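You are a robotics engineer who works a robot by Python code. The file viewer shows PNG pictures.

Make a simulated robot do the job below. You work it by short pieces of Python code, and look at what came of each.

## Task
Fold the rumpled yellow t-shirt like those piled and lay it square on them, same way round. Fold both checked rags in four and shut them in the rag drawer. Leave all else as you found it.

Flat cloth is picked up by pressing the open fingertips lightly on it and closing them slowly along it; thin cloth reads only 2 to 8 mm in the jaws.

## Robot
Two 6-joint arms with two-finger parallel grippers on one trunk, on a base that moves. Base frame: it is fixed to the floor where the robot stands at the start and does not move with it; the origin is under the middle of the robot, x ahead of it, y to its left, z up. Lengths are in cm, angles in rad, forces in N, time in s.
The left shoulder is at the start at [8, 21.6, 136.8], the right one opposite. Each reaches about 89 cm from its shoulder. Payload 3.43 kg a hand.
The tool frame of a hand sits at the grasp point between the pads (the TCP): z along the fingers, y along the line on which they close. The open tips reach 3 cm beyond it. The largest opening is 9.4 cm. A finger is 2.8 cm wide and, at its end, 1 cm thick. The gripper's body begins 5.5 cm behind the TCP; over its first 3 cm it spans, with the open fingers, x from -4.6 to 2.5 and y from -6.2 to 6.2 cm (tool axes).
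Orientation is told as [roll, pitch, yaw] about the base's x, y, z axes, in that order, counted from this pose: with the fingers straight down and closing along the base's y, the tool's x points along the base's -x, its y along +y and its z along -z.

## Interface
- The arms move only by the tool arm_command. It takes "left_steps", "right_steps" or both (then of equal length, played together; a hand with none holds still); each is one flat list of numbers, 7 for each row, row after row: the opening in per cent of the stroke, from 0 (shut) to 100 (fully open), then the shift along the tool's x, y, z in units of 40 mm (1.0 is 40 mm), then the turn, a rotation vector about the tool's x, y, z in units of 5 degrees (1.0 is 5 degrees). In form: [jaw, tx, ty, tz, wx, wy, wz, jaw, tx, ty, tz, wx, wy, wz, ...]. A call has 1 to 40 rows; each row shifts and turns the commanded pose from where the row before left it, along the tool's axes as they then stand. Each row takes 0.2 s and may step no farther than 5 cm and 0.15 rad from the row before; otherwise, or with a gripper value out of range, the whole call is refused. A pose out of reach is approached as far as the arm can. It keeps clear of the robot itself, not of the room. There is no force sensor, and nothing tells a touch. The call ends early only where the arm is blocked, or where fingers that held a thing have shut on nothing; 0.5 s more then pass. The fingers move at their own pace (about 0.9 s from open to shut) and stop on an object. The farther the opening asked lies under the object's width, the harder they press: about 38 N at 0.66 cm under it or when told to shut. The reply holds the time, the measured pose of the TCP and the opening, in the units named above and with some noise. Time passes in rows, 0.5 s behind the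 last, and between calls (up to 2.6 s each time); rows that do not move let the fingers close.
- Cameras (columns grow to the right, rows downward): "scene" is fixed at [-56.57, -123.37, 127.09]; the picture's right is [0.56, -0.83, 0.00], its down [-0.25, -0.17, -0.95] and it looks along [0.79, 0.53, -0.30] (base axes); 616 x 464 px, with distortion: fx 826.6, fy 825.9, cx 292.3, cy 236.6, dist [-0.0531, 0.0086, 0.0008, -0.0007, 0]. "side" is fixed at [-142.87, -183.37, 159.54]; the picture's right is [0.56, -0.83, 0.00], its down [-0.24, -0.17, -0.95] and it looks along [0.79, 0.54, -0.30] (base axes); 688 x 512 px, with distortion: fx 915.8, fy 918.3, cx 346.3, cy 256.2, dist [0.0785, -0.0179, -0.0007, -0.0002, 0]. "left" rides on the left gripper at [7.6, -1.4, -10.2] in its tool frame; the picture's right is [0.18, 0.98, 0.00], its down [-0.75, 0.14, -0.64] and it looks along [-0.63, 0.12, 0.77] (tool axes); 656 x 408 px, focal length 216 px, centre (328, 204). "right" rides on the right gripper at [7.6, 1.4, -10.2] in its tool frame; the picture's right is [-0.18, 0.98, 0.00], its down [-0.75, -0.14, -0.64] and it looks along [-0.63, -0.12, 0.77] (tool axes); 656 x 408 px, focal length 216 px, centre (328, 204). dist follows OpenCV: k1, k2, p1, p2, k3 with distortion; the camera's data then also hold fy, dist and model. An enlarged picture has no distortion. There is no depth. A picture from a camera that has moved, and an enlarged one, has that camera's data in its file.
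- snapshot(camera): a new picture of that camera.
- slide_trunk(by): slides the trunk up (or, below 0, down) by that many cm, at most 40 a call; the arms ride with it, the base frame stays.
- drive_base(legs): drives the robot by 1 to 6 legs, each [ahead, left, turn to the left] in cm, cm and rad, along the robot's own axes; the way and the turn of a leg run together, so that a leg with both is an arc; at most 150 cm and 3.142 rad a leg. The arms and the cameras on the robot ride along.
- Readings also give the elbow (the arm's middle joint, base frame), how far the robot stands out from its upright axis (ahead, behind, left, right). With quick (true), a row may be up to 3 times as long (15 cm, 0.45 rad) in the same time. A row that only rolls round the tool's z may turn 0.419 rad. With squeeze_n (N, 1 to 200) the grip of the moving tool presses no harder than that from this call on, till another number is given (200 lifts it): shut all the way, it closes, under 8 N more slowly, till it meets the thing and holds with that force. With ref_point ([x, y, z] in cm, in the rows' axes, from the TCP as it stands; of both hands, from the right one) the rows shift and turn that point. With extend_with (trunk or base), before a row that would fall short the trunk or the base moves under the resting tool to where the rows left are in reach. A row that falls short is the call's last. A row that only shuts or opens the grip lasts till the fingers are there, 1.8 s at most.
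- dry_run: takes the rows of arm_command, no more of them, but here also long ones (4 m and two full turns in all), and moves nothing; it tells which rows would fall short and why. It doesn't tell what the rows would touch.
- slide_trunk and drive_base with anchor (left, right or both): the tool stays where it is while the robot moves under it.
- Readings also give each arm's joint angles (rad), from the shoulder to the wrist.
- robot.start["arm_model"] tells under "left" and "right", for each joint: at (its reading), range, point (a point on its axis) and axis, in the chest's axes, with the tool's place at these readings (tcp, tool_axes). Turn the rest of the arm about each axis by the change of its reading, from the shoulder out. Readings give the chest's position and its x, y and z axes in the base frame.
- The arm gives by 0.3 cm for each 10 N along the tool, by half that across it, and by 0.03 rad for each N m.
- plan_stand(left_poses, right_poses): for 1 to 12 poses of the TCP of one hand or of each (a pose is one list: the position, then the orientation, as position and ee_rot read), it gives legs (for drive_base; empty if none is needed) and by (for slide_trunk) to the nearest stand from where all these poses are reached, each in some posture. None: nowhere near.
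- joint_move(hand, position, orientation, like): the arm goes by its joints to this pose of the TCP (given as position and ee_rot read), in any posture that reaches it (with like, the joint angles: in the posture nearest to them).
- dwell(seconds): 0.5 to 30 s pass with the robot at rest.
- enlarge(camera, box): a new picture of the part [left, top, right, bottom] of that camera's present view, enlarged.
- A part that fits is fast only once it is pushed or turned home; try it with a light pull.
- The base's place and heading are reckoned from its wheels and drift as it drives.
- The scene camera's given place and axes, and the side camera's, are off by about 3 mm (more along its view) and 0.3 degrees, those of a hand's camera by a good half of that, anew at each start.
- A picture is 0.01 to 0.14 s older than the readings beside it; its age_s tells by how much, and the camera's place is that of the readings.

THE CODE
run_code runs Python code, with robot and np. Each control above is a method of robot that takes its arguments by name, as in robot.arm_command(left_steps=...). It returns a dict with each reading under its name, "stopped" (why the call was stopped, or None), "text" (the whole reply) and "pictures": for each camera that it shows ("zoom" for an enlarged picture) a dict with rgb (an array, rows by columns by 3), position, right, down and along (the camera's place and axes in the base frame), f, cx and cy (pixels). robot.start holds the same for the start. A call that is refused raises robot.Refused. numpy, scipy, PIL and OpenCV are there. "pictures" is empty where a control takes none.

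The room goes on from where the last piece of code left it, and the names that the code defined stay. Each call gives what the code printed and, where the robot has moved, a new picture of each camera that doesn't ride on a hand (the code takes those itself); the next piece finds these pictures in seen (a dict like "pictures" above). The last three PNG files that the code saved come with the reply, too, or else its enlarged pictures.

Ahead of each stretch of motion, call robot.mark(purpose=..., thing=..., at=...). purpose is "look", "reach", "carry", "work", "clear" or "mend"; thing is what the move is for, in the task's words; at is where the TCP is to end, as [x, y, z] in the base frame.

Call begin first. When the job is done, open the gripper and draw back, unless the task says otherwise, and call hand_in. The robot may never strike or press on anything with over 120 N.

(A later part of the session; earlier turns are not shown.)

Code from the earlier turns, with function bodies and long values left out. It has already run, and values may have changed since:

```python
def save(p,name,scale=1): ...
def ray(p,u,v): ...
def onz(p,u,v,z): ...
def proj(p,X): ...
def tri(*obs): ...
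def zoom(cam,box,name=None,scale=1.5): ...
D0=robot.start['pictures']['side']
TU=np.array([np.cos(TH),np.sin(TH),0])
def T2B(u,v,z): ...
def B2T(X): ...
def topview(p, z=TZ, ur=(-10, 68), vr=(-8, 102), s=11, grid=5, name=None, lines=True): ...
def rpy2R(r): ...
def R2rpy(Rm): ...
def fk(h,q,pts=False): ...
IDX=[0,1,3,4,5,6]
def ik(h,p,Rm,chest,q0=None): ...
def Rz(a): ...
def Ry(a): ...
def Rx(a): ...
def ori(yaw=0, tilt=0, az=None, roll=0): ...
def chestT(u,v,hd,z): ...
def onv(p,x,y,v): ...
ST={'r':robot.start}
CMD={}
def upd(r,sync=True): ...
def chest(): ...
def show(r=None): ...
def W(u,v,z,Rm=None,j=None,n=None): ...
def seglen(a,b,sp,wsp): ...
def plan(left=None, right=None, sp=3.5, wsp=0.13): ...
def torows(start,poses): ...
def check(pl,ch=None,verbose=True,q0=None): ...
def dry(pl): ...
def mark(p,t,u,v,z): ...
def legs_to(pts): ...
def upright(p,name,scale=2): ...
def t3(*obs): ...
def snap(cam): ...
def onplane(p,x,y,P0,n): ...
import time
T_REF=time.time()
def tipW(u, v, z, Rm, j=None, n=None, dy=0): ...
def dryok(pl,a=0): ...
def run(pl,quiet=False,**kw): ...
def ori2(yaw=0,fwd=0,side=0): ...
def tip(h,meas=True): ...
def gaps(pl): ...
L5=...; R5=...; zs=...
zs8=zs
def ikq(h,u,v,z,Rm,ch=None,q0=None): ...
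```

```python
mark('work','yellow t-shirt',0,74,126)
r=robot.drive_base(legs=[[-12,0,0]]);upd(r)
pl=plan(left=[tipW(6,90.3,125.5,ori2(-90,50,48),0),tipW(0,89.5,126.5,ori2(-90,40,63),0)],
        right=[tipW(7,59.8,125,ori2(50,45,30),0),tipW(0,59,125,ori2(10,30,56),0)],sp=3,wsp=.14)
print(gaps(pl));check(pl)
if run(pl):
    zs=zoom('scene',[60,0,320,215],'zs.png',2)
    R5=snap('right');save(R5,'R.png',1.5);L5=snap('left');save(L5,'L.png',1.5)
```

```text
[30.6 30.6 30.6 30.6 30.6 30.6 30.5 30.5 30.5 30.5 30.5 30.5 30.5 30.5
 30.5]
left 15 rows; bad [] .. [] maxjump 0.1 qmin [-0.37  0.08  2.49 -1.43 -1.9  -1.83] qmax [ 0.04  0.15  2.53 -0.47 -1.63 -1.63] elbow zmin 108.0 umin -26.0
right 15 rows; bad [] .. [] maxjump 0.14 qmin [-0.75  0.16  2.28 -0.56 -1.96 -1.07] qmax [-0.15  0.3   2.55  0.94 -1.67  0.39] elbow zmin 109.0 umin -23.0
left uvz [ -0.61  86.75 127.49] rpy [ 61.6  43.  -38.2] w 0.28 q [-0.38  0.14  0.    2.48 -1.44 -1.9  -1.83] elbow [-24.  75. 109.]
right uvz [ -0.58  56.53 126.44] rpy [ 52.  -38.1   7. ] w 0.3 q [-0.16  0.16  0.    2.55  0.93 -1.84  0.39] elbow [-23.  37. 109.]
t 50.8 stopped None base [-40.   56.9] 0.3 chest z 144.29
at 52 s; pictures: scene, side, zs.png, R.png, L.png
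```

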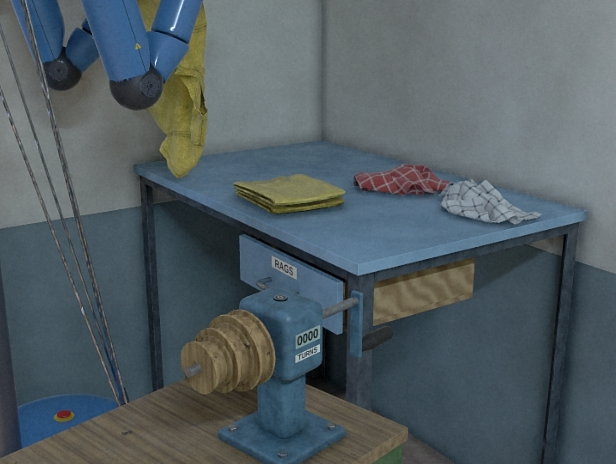

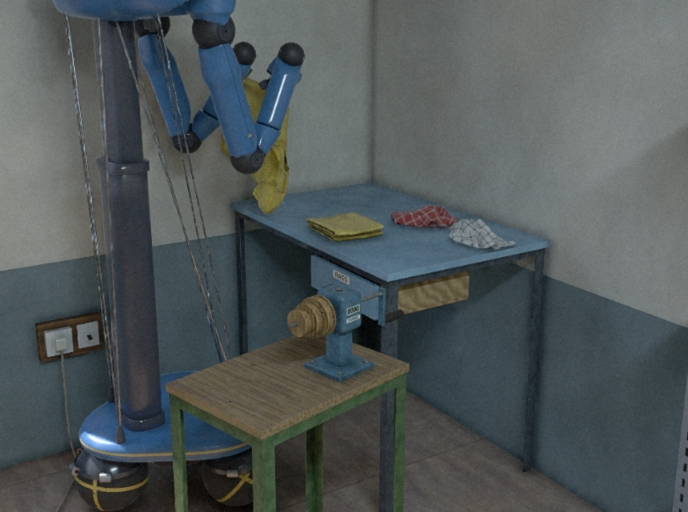

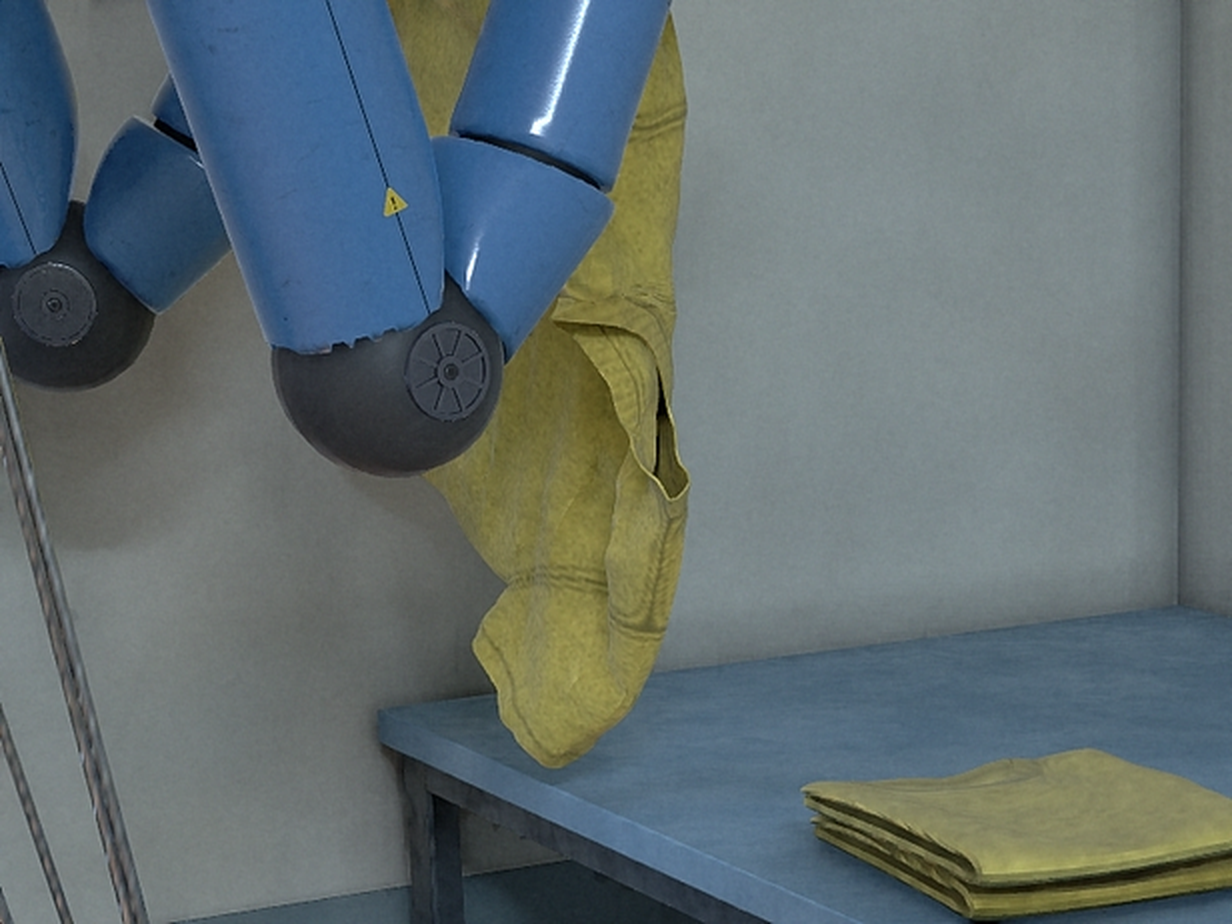

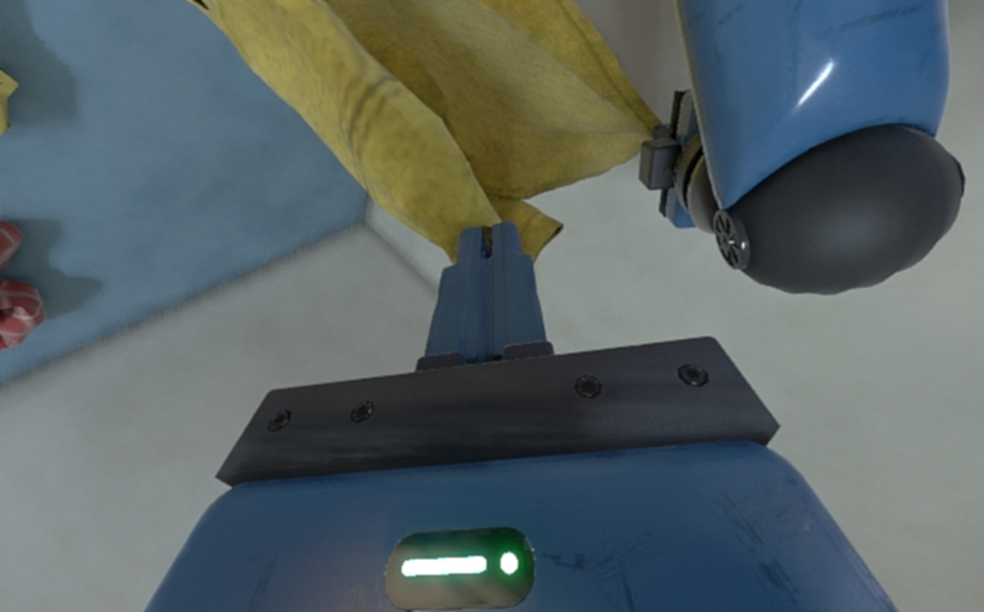

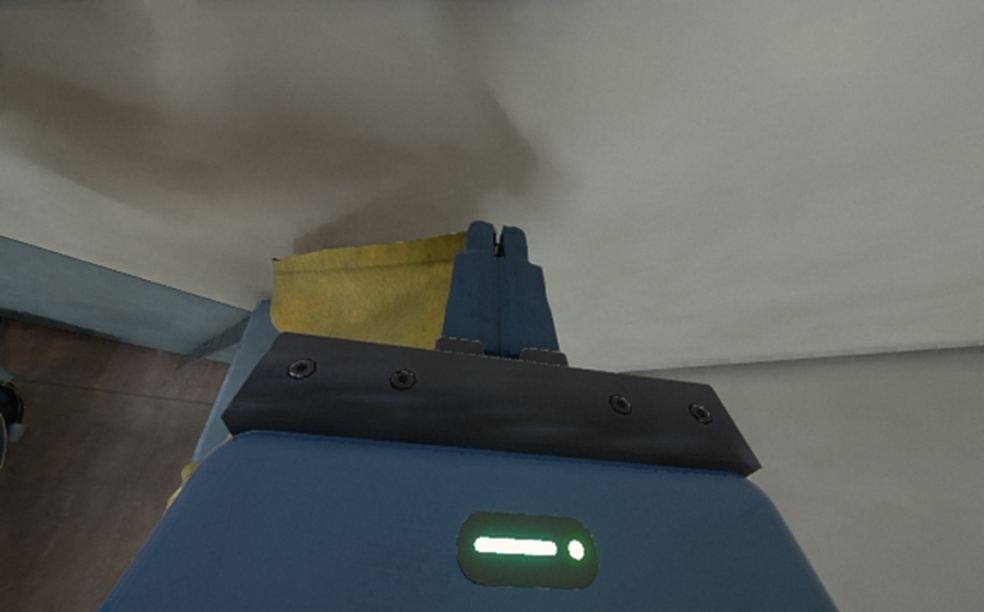

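```python
pl=plan(left=[tipW(-1,88.5,126.5,ori2(-90,40,63),0),tipW(-1,86.5,126.5,ori2(-90,40,63),0)],
        right=[tipW(-4,58.5,121,ori2(10,22,52),0),tipW(-4,58.5,114,ori2(10,18,42),0)],sp=3,wsp=.14)
print(gaps(pl));check(pl)
if run(pl):
    zs=zoom('scene',[90,20,290,200],'zs.png',2)
    R5=snap('right');save(R5,'R.png',1.5)
    zd=zoom('side',[200,80,340,240],'zd.png',1.5)
```

```text
[30.5 30.6 30.5 30.6 30.8]
left 5 rows; bad [] .. [] maxjump 0.02 qmin [-0.49  0.12  2.48 -1.53 -1.96 -1.84] qmax [-0.4   0.14  2.51 -1.46 -1.92 -1.83] elbow zmin 109.0 umin -25.0
right 5 rows; bad [(0, 0.6), (1, 1.3), (2, 0.8)] .. [(2, 0.8)] maxjump 0.09 qmin [-0.31 -0.06  2.54  0.63 -1.89  0.4 ] qmax [-0.17  0.1   2.57  0.91 -1.87  0.44] elbow zmin 108.0 umin -31.0
DRY: right hand would fall short: row 1, 2 (row 1: joint 3 at its end (1 is at the shoulder); short by 1.0 cm and 0.017 rad; another posture of the arm reaches the last pose; with extend_with the robot looks for a place from which the rows are in reach)
not run from row 0
at 53 s; pictures: scene, side
```

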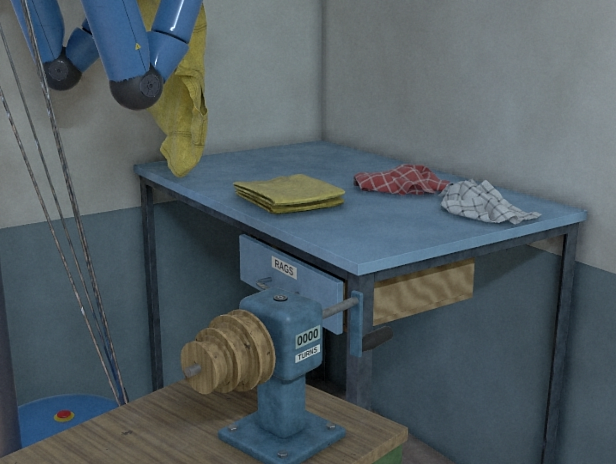

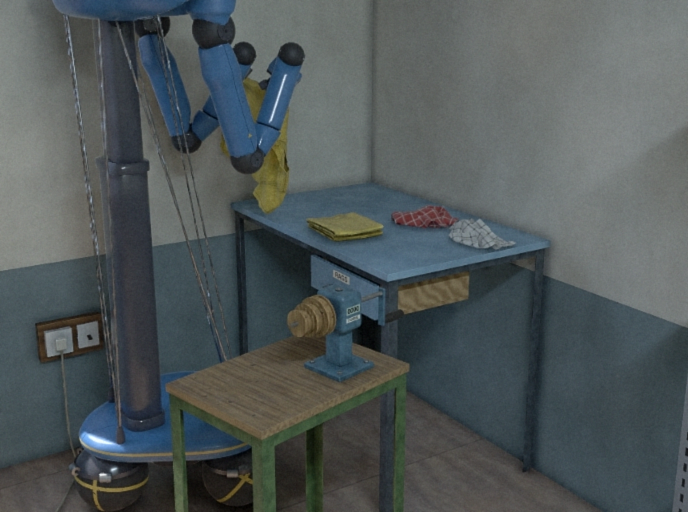

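```python
pl=plan(left=[tipW(-1,88.5,126.5,ori2(-90,40,63),0),tipW(-1,86.5,126.5,ori2(-90,40,63),0)],
        right=[tipW(-3,58.5,121.5,ori2(10,14,56),0),tipW(-3.5,58.5,114,ori2(10,10,46),0)],sp=3,wsp=.14)
print(gaps(pl));check(pl)
if run(pl):
    zs=zoom('scene',[90,20,290,200],'zs.png',2)
    R5=snap('right');save(R5,'R.png',1.5)
    zd=zoom('side',[200,80,340,240],'zd.png',1.5)
```

```text
[30.4 30.5 30.3 30.4 30.8]
left 5 rows; bad [] .. [] maxjump 0.02 qmin [-0.49  0.12  2.48 -1.53 -1.96 -1.84] qmax [-0.4   0.14  2.51 -1.46 -1.92 -1.83] elbow zmin 109.0 umin -25.0
right 5 rows; bad [] .. [] maxjump 0.09 qmin [-0.23 -0.01  2.46  0.8  -1.93  0.48] qmax [-0.14  0.13  2.54  1.03 -1.89  0.57] elbow zmin 108.0 umin -29.0
left uvz [ -1.65  83.82 127.48] rpy [ 61.7  43.  -38.3] w 0.28 q [-0.49  0.14  0.    2.48 -1.53 -1.96 -1.82] elbow [-24.  74. 109.]
right uvz [ -3.63  56.34 116.02] rpy [ 44.1 -16.8   7.4] w 0.3 q [-0.23  0.    0.    2.45  0.8  -1.93  0.48] elbow [-29.  36. 108.]
t 54.6 stopped None base [-40.   56.9] 0.3 chest z 144.29
at 56 s; pictures: scene, side, zs.png, R.png, zd.png
```

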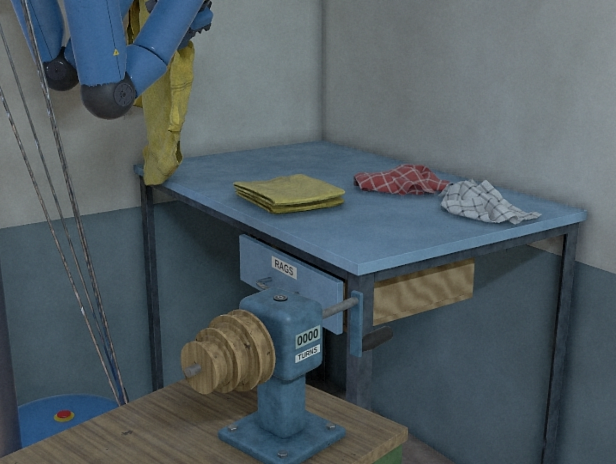

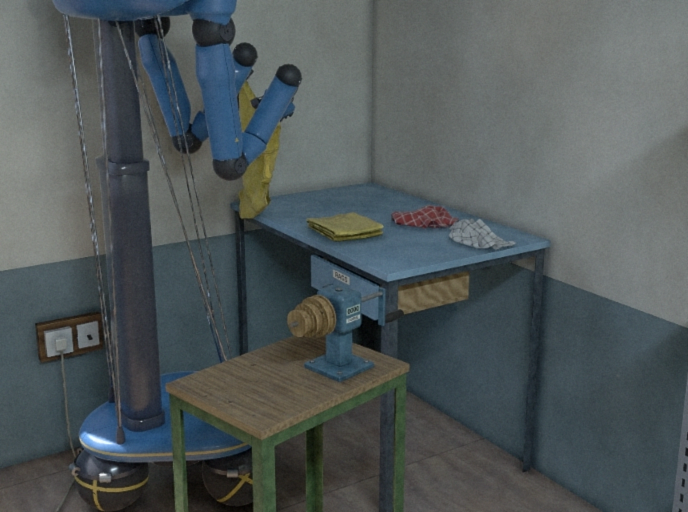

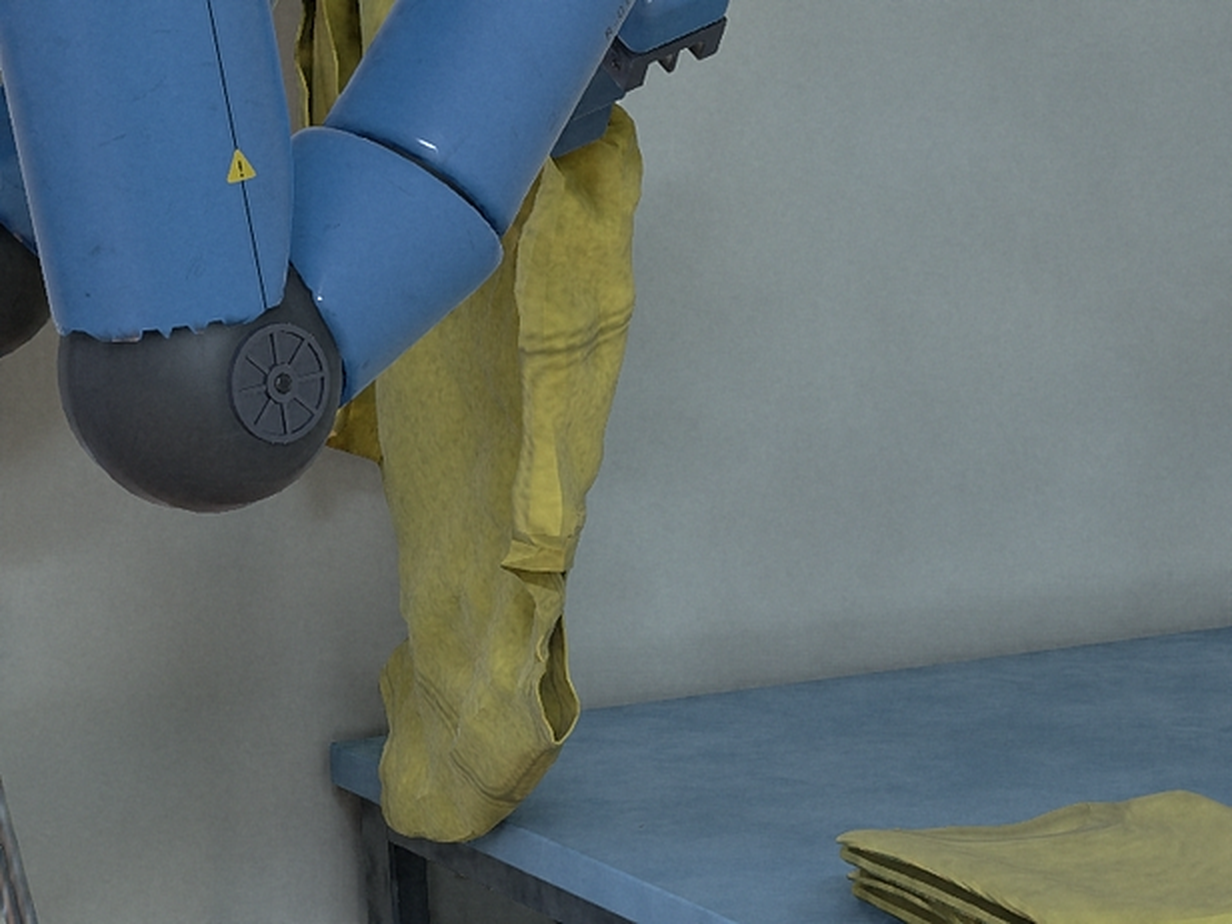

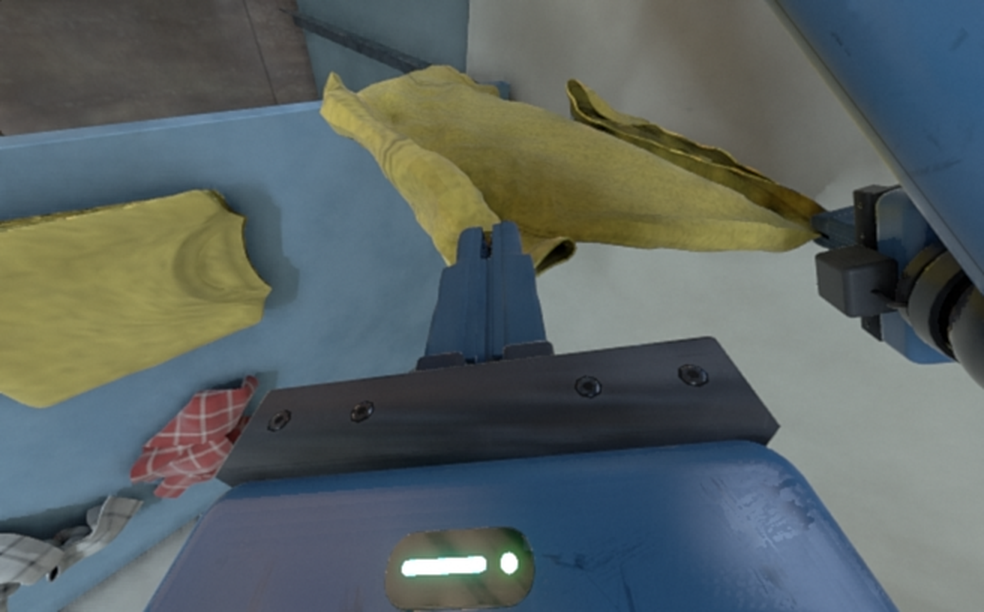

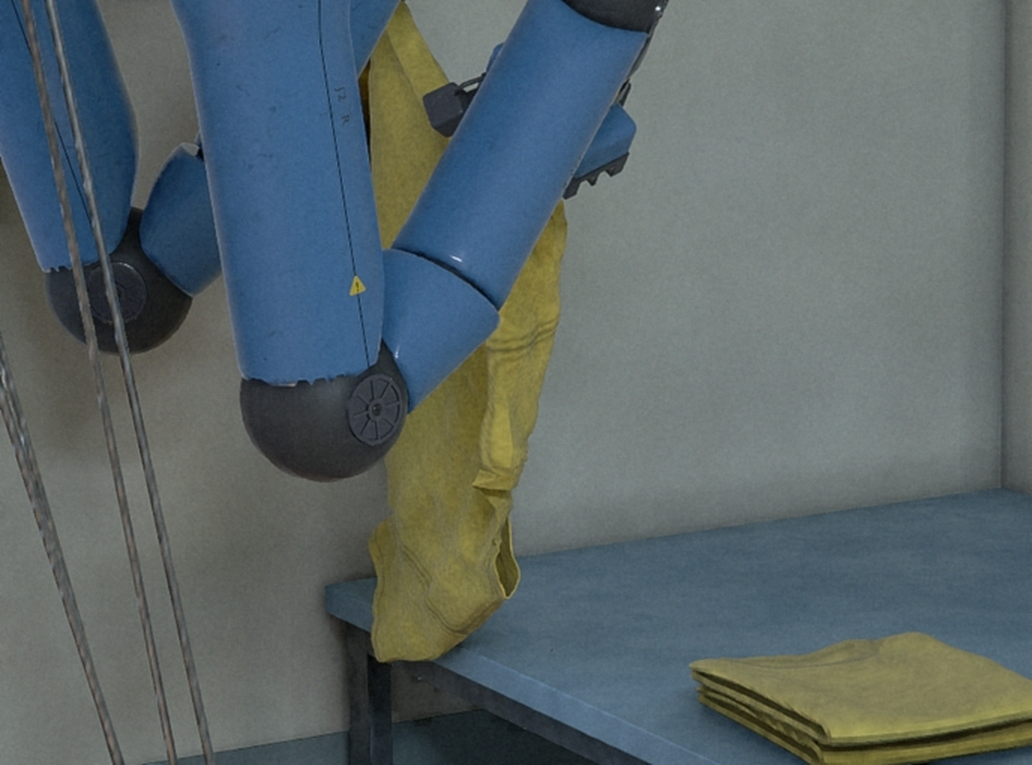

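```python
mark('work','yellow t-shirt',36,74,88)
pl=plan(left=[tipW(8,87.5,119,ori2(-90,42,50),0),tipW(20,89,107,ori2(-90,42,35),0)],
        right=[tipW(8,58.5,111,ori2(5,25,35),0),tipW(21,58.5,103,ori2(0,35,22),0)],sp=3,wsp=.14)
print(gaps(pl));check(pl)
if run(pl):
    r=robot.slide_trunk(by=-7);upd(r)
    zs=zoom('scene',[100,40,330,215],'zs.png',2)
    R5=snap('right');save(R5,'R.png',1.5);L5=snap('left');save(L5,'L.png',1.5)
```

```text
[30.5 30.3 30.2 30.1 30.2 30.3 30.4 30.5 30.6 30.8]
left 10 rows; bad [] .. [] maxjump 0.12 qmin [-0.44  0.11  1.9  -1.41 -1.94 -1.75] qmax [-0.08  0.17  2.45 -0.67 -1.42 -1.38] elbow zmin 109.0 umin -25.0
right 10 rows; bad [] .. [] maxjump 0.09 qmin [-0.34  0.03  1.76  0.18 -1.89  0.23] qmax [-0.25  0.26  2.4   0.71 -1.34  0.43] elbow zmin 108.0 umin -28.0
left uvz [ 18.52  87.29 108.78] rpy [ 47.6  25.3 -65. ] w 0.28 q [-0.08  0.18  0.    1.9  -0.67 -1.42 -1.39] elbow [-22.  78. 109.]
right uvz [ 19.61  57.41 105.15] rpy [ 22.1 -34.8  -0.1] w 0.3 q [-0.33  0.26  0.    1.76  0.18 -1.34  0.24] elbow [-20.  40. 110.]
t 60.0 stopped None base [-40.   56.9] 0.3 chest z 144.29
at 62 s; pictures: scene, side, zs.png, R.png, L.png
```

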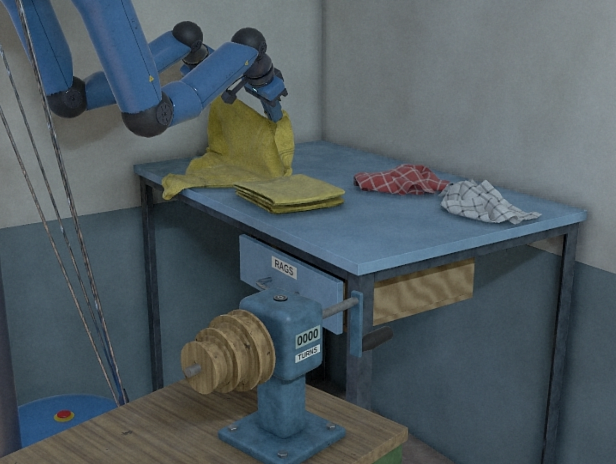

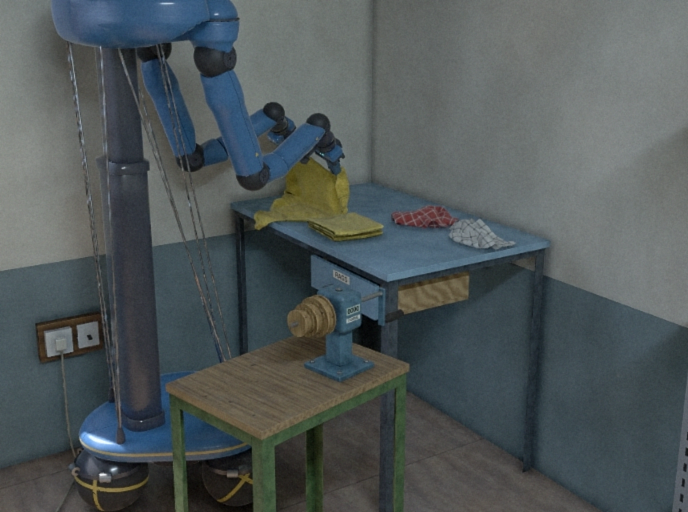

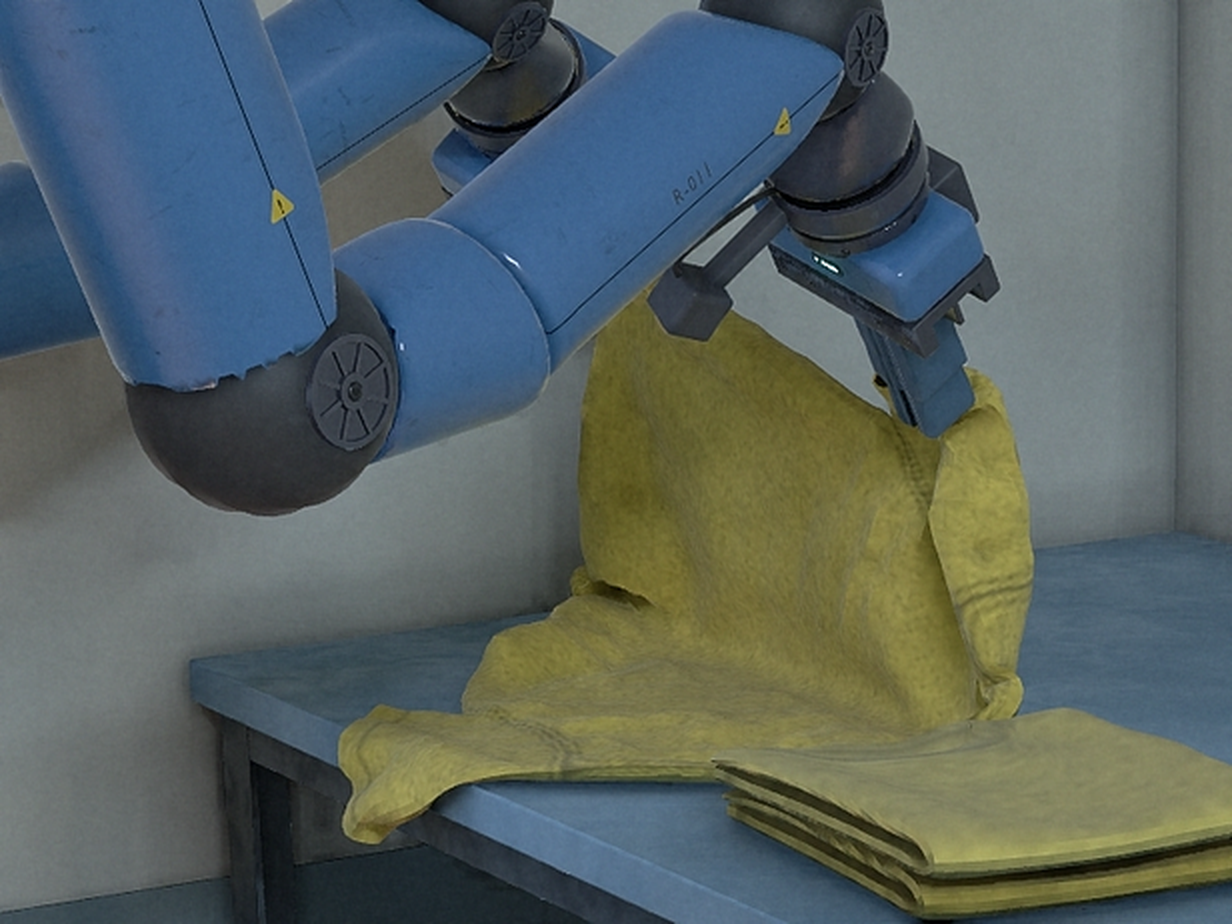

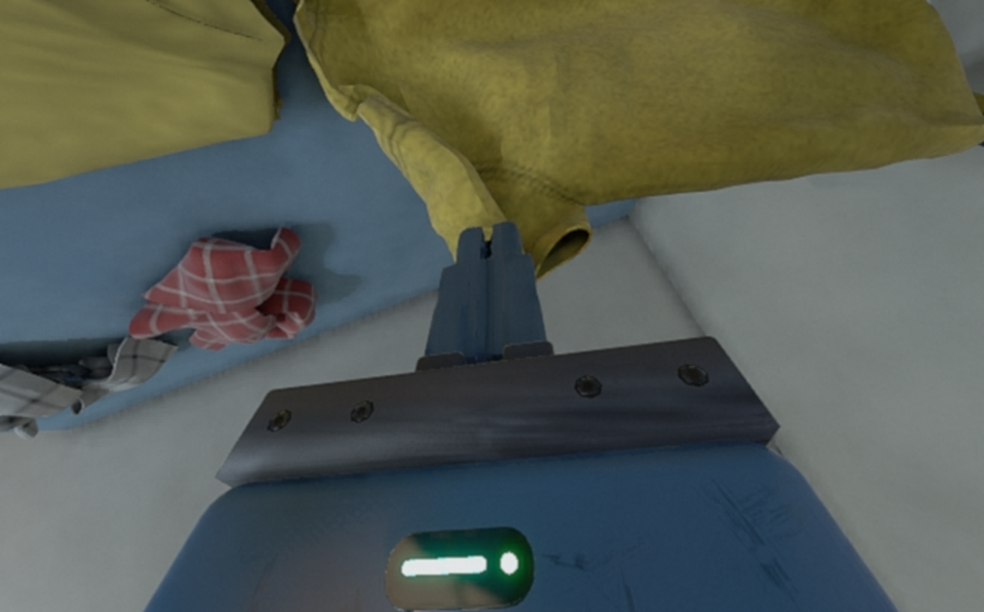

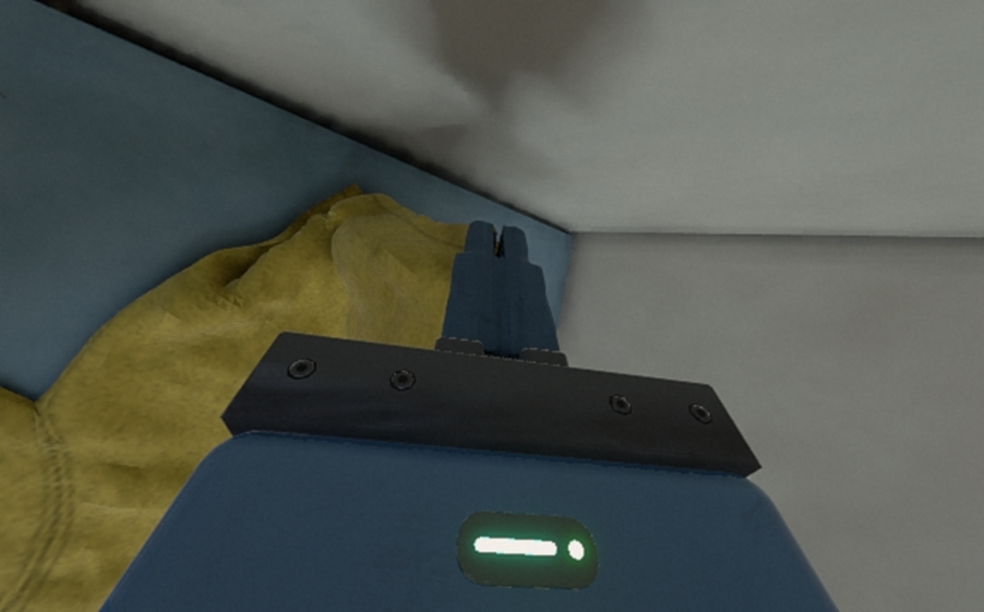

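```python
zl=zoom('left',[100,90,330,250],'zl.png',2)
zs2=zoom('scene',[165,120,260,190],'zs.png',2)
print(tip('left'),tip('right'))
print('corner',B2T(onz(L5,357/1.5,187/1.5,80.5)).round(1),'armpit',B2T(onz(L5,40/1.5,400/1.5,81)).round(1))
topview(L5,z=80.6,ur=(-5,45),vr=(50,100),s=18,name='t1.png');
```

```text
[20.24617337 89.02702764 99.99194546] [21.26689597 58.50946965 95.96721293]
corner [22.3 94.3 80.5] armpit [ 6.1 77.6 81. ]
at 62 s; pictures: zl.png, zs.png, t1.png
```

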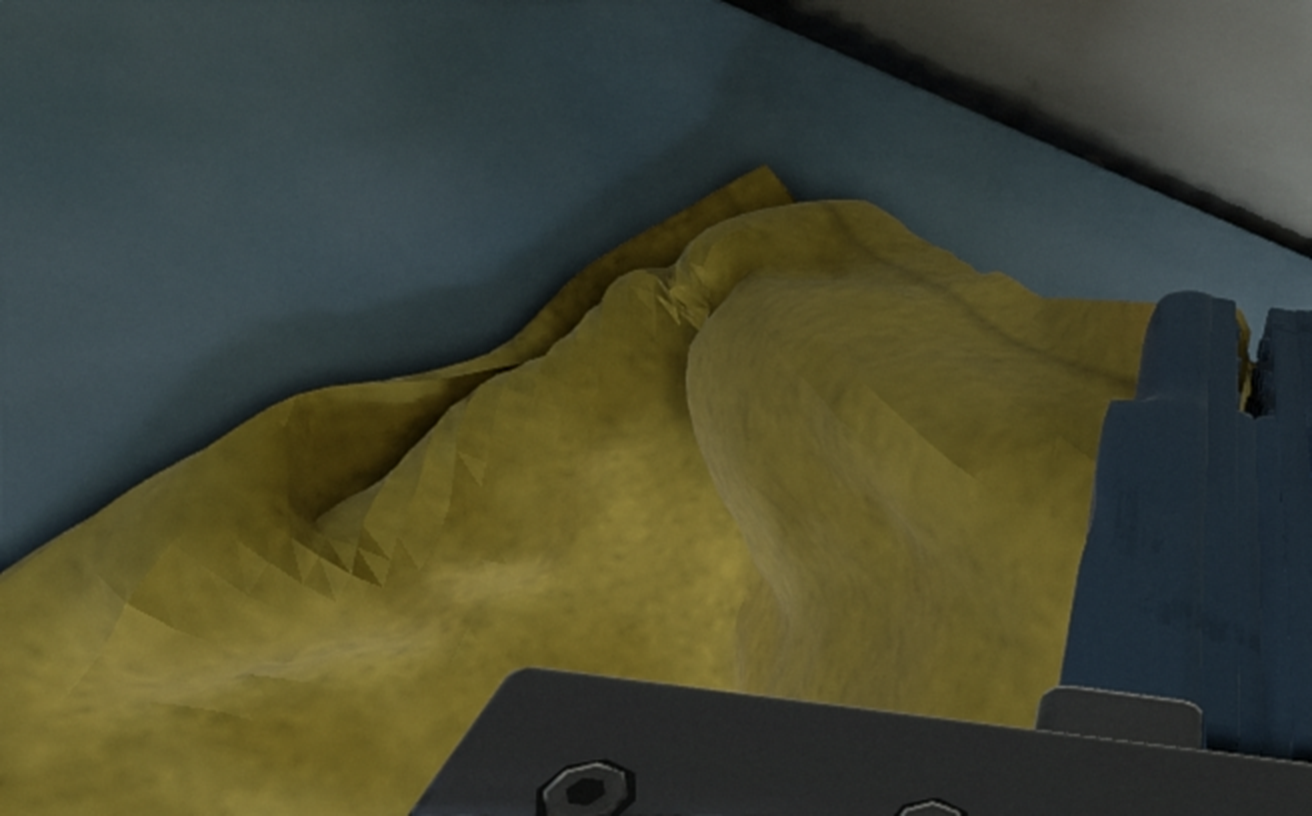

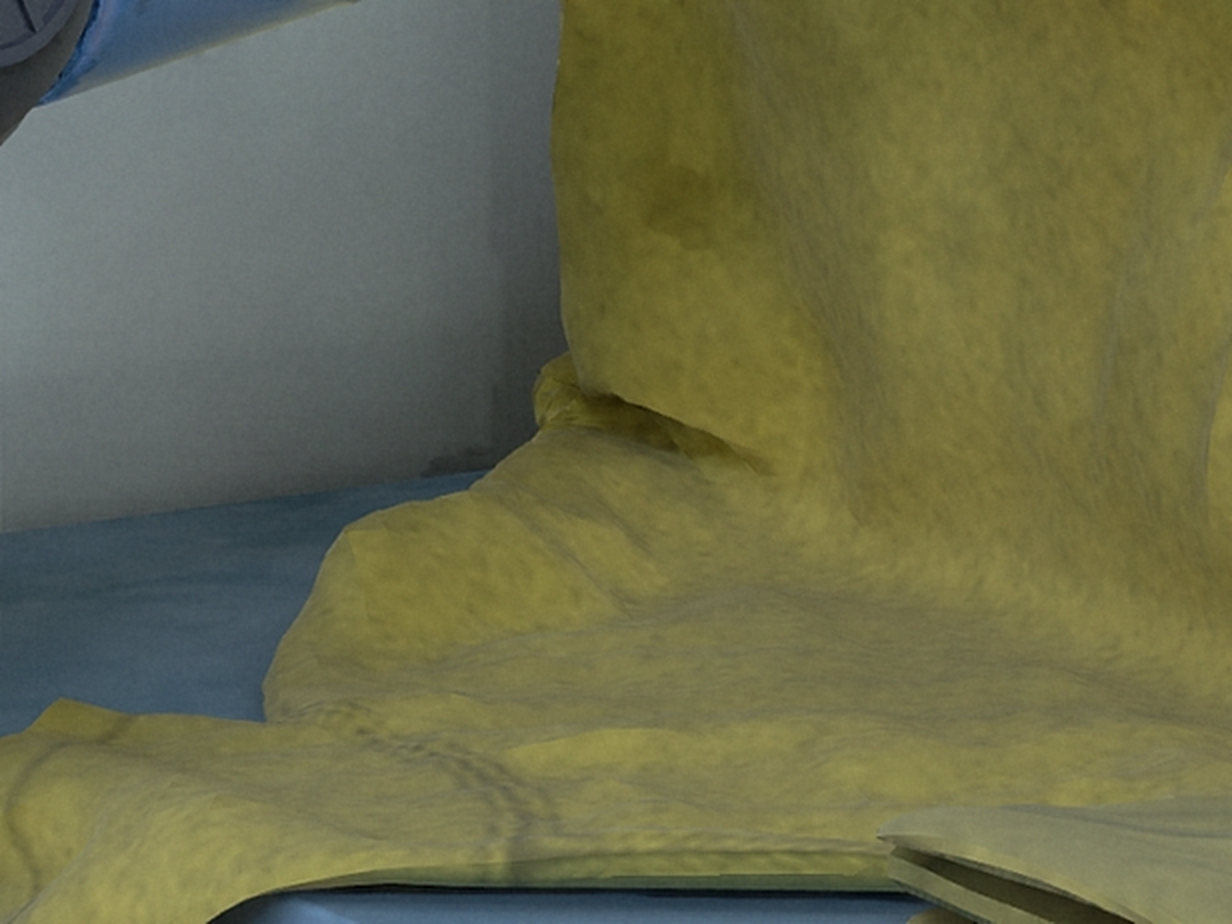

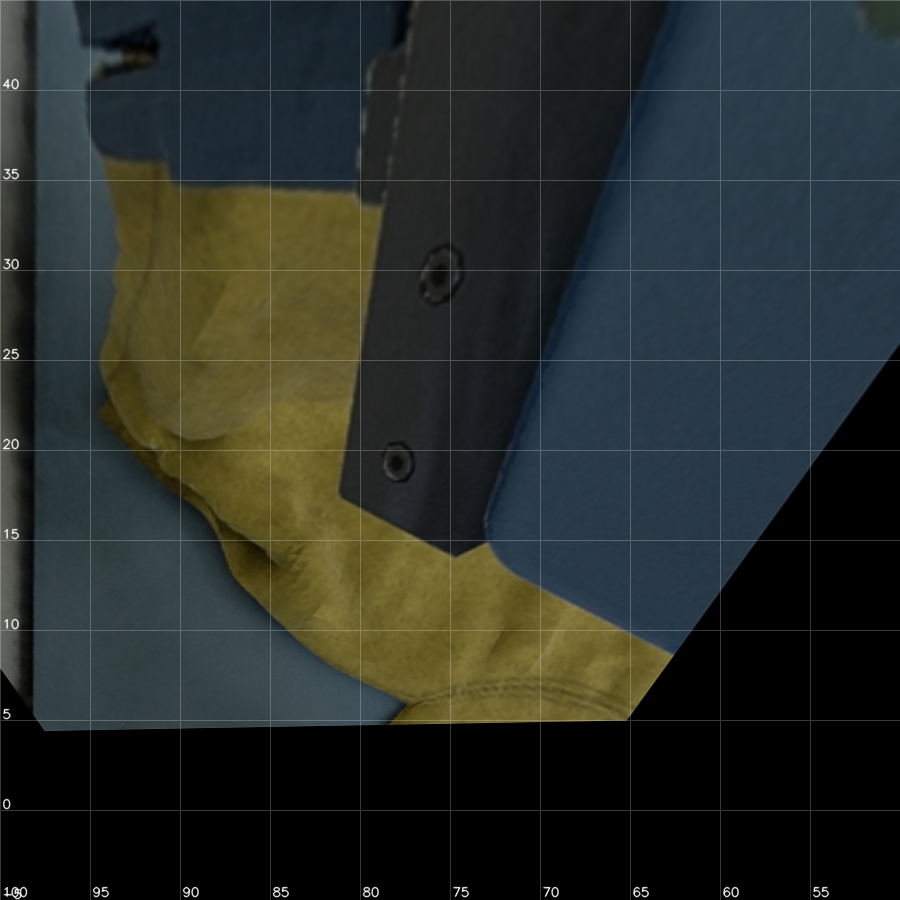

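```python
CMD['left'][2]=0;CMD['right'][2]=0
mark('work','yellow t-shirt',47,73,88)
pl=plan(left=[tipW(28,88.5,92,ori2(-90,45,28),0),tipW(34,87.8,85.5,ori2(-90,48,25),0)],
        right=[tipW(29,58,92,ori2(0,42,22),0),tipW(34.5,57.3,86.5,ori2(0,45,22),0)],sp=2.5,wsp=.14)
print(gaps(pl));check(pl)
if run(pl):
    r=robot.drive_base(legs=[[14.5,0,0]]);upd(r);show()
    zs=zoom('scene',[150,70,350,215],'zs.png',2)
    R5=snap('right');save(R5,'R.png',1.5);L5=snap('left');save(L5,'L.png',1.5)
```

```text
[30.7 30.6 30.6 30.5 30.5 30.5 30.5 30.5 30.5]
left 9 rows; bad [] .. [] maxjump 0.14 qmin [-0.07  0.19  1.03 -0.67 -1.36 -1.36] qmax [-0.02  0.45  1.82 -0.58 -0.77 -1.04] elbow zmin 102.0 umin -22.0
right 9 rows; bad [] .. [] maxjump 0.13 qmin [-0.32  0.28  0.97  0.19 -1.27 -0.07] qmax [-0.25  0.53  1.69  0.32 -0.69  0.21] elbow zmin 104.0 umin -19.0
left uvz [31.86 86.47 87.32] rpy [ 50.7  16.7 -70.8] w 0.28 q [-0.02  0.45  0.    1.03 -0.68 -0.77 -1.04] elbow [-13.  78. 106.]
right uvz [32.4  56.11 88.43] rpy [ 21.6 -45.2   0.2] w 0.3 q [-0.25  0.52  0.    0.98  0.31 -0.69 -0.07] elbow [-12.  41. 108.]
t 64.5 stopped None base [-40.   56.9] 0.3 chest z 137.32
left uvz [46.36 86.68 87.21] rpy [ 50.8  16.3 -70.6] w 0.28 q [-0.02  0.45  0.    1.03 -0.67 -0.77 -1.04] elbow [  1.  78. 106.]
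right uvz [46.96 56.25 88.35] rpy [ 21.6 -45.1   0.2] w 0.3 q [-0.25  0.52  0.    0.98  0.31 -0.69 -0.07] elbow [  3.  41. 108.]
t 66.6 stopped None base [-25.9  57. ] 0.5 chest z 137.32
at 67 s; pictures: scene, side, zs.png, R.png, L.png
```

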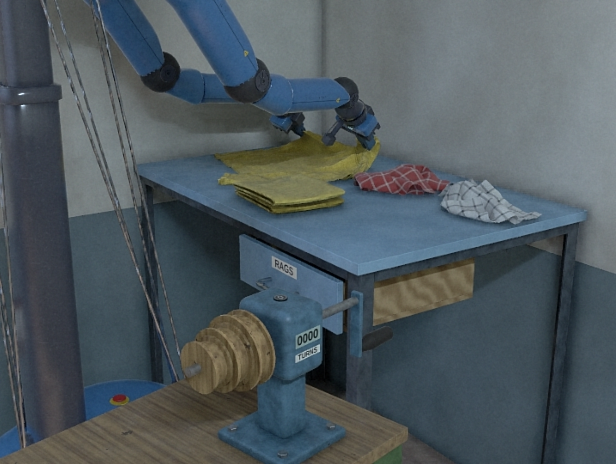

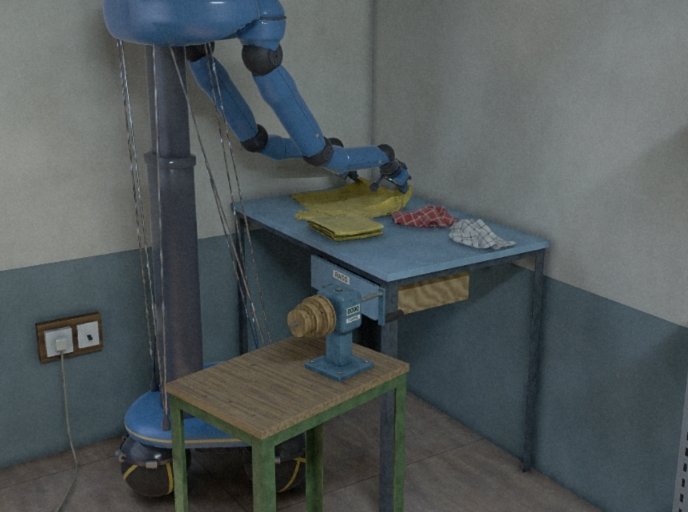

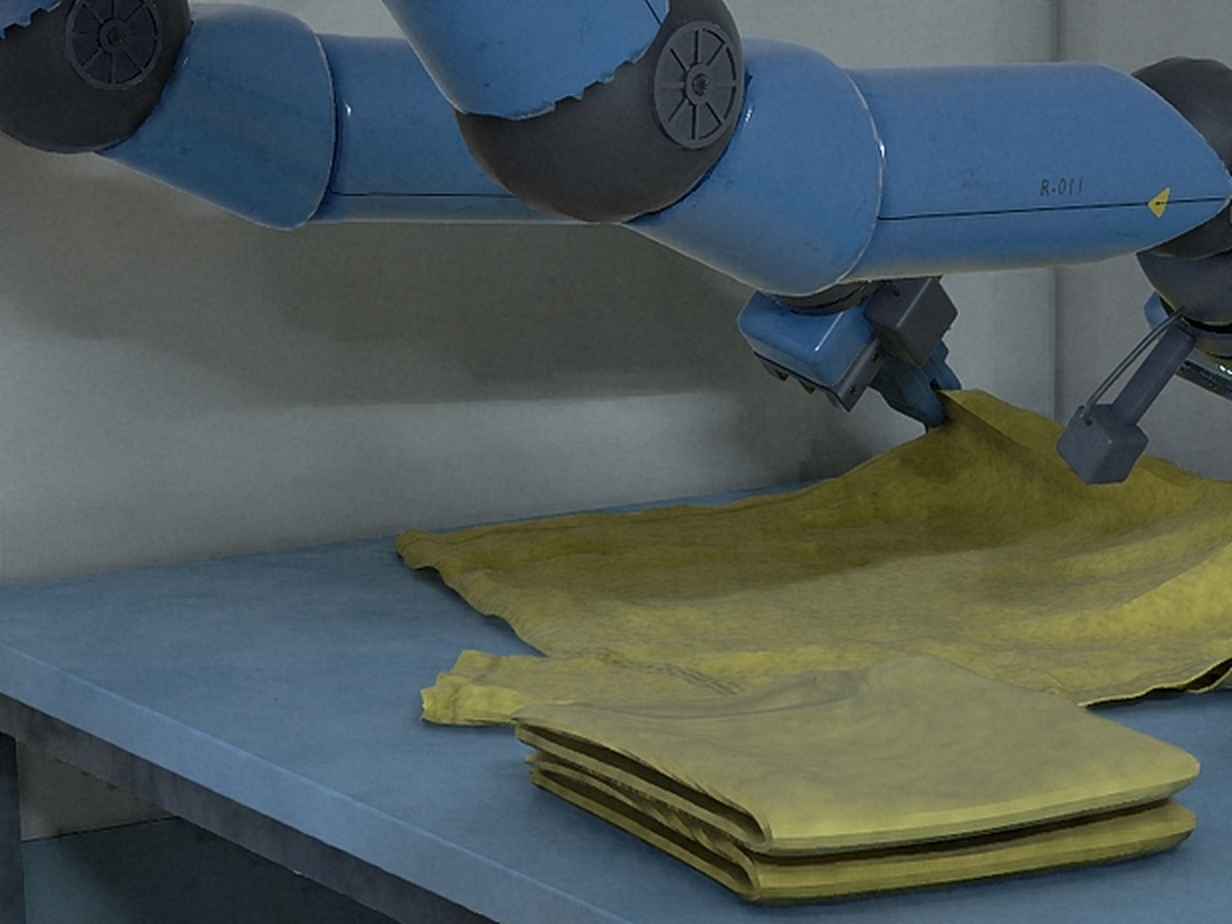

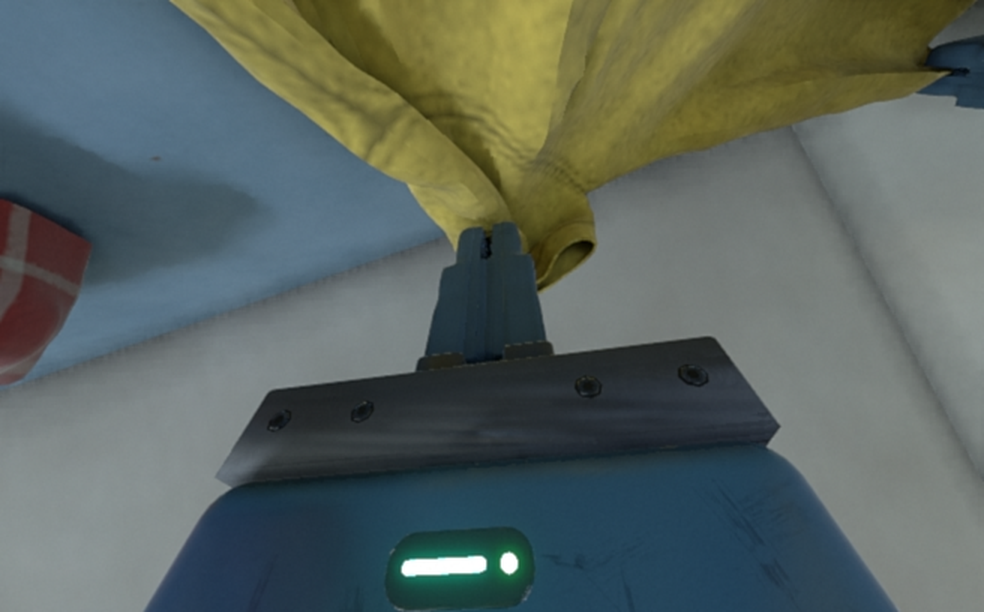

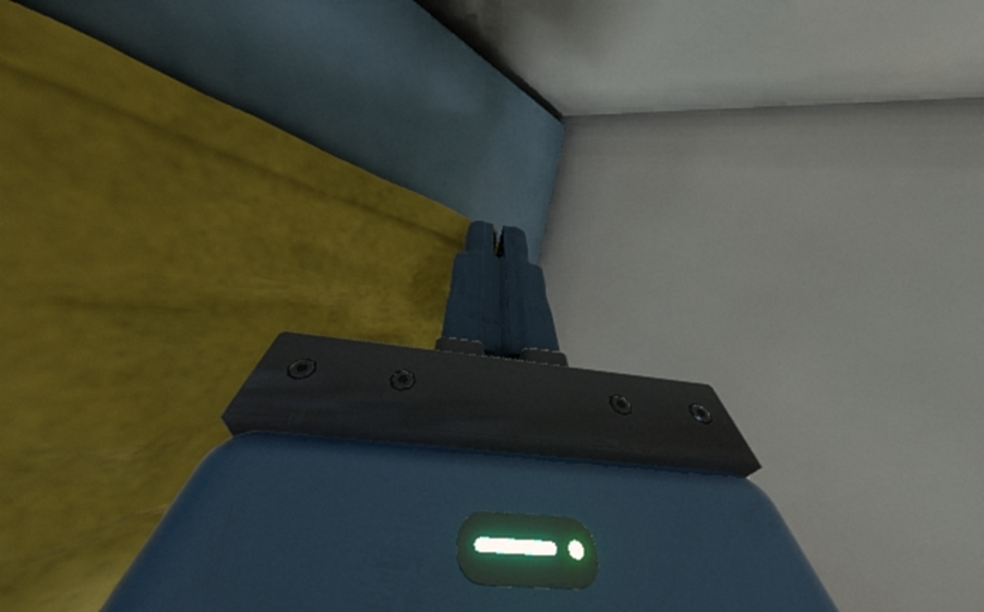

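```python
zs9=zs
zs2=zoom('scene',[290,110,410,200],'zs.png',2)
zl=zoom('scene',[205,120,395,205])
topview(zl,z=80.6,ur=(0,62),vr=(40,100),s=15,name='t1.png');
for nm,x,y,z in [('near hem',398,545,80.8),('near armpit',545,657,80.6),('cuff low',465,652,81.3),('cuff top',423,722,80.3),('neck?',1090,706,80.3),('neck2',1215,692,80.3)]:
    print(nm,B2T(onz(zs9,x/2,y/2,z)).round(1))
print(tip('left'),tip('right'))
print('hem edge',[B2T(onz(L5,x/1.5,y/1.5,80.6)).round(1) for x,y in [(45,0),(200,92)]])
print('shoulder',[B2T(onz(R5,x/1.5,y/1.5,81)).round(1) for x,y in [(170,0),(245,85),(400,178),(592,190),(790,125)]])
```

```text
near hem [21.3 90.2 80.8]
near armpit [16.  68.3 80.6]
cuff low [12.3 68.2 81.3]
cuff top [ 7.2 62.4 80.3]
neck? [30.1 50.2 80.3]
neck2 [35.6 49.3 80.3]
[48.37976403 87.94811395 85.39069693] [48.93179875 57.36673571 86.38081507]
hem edge [array([36.4, 92.5, 80.6]), array([39. , 91.6, 80.6])]
shoulder [array([41. , 51.1, 81. ]), array([43.2, 51.3, 81. ]), array([50. , 54.8, 81. ]), array([61.7, 71.9, 81. ]), array([63.2, 99.2, 81. ])]
at 67 s; pictures: zs.png, t1.png
```

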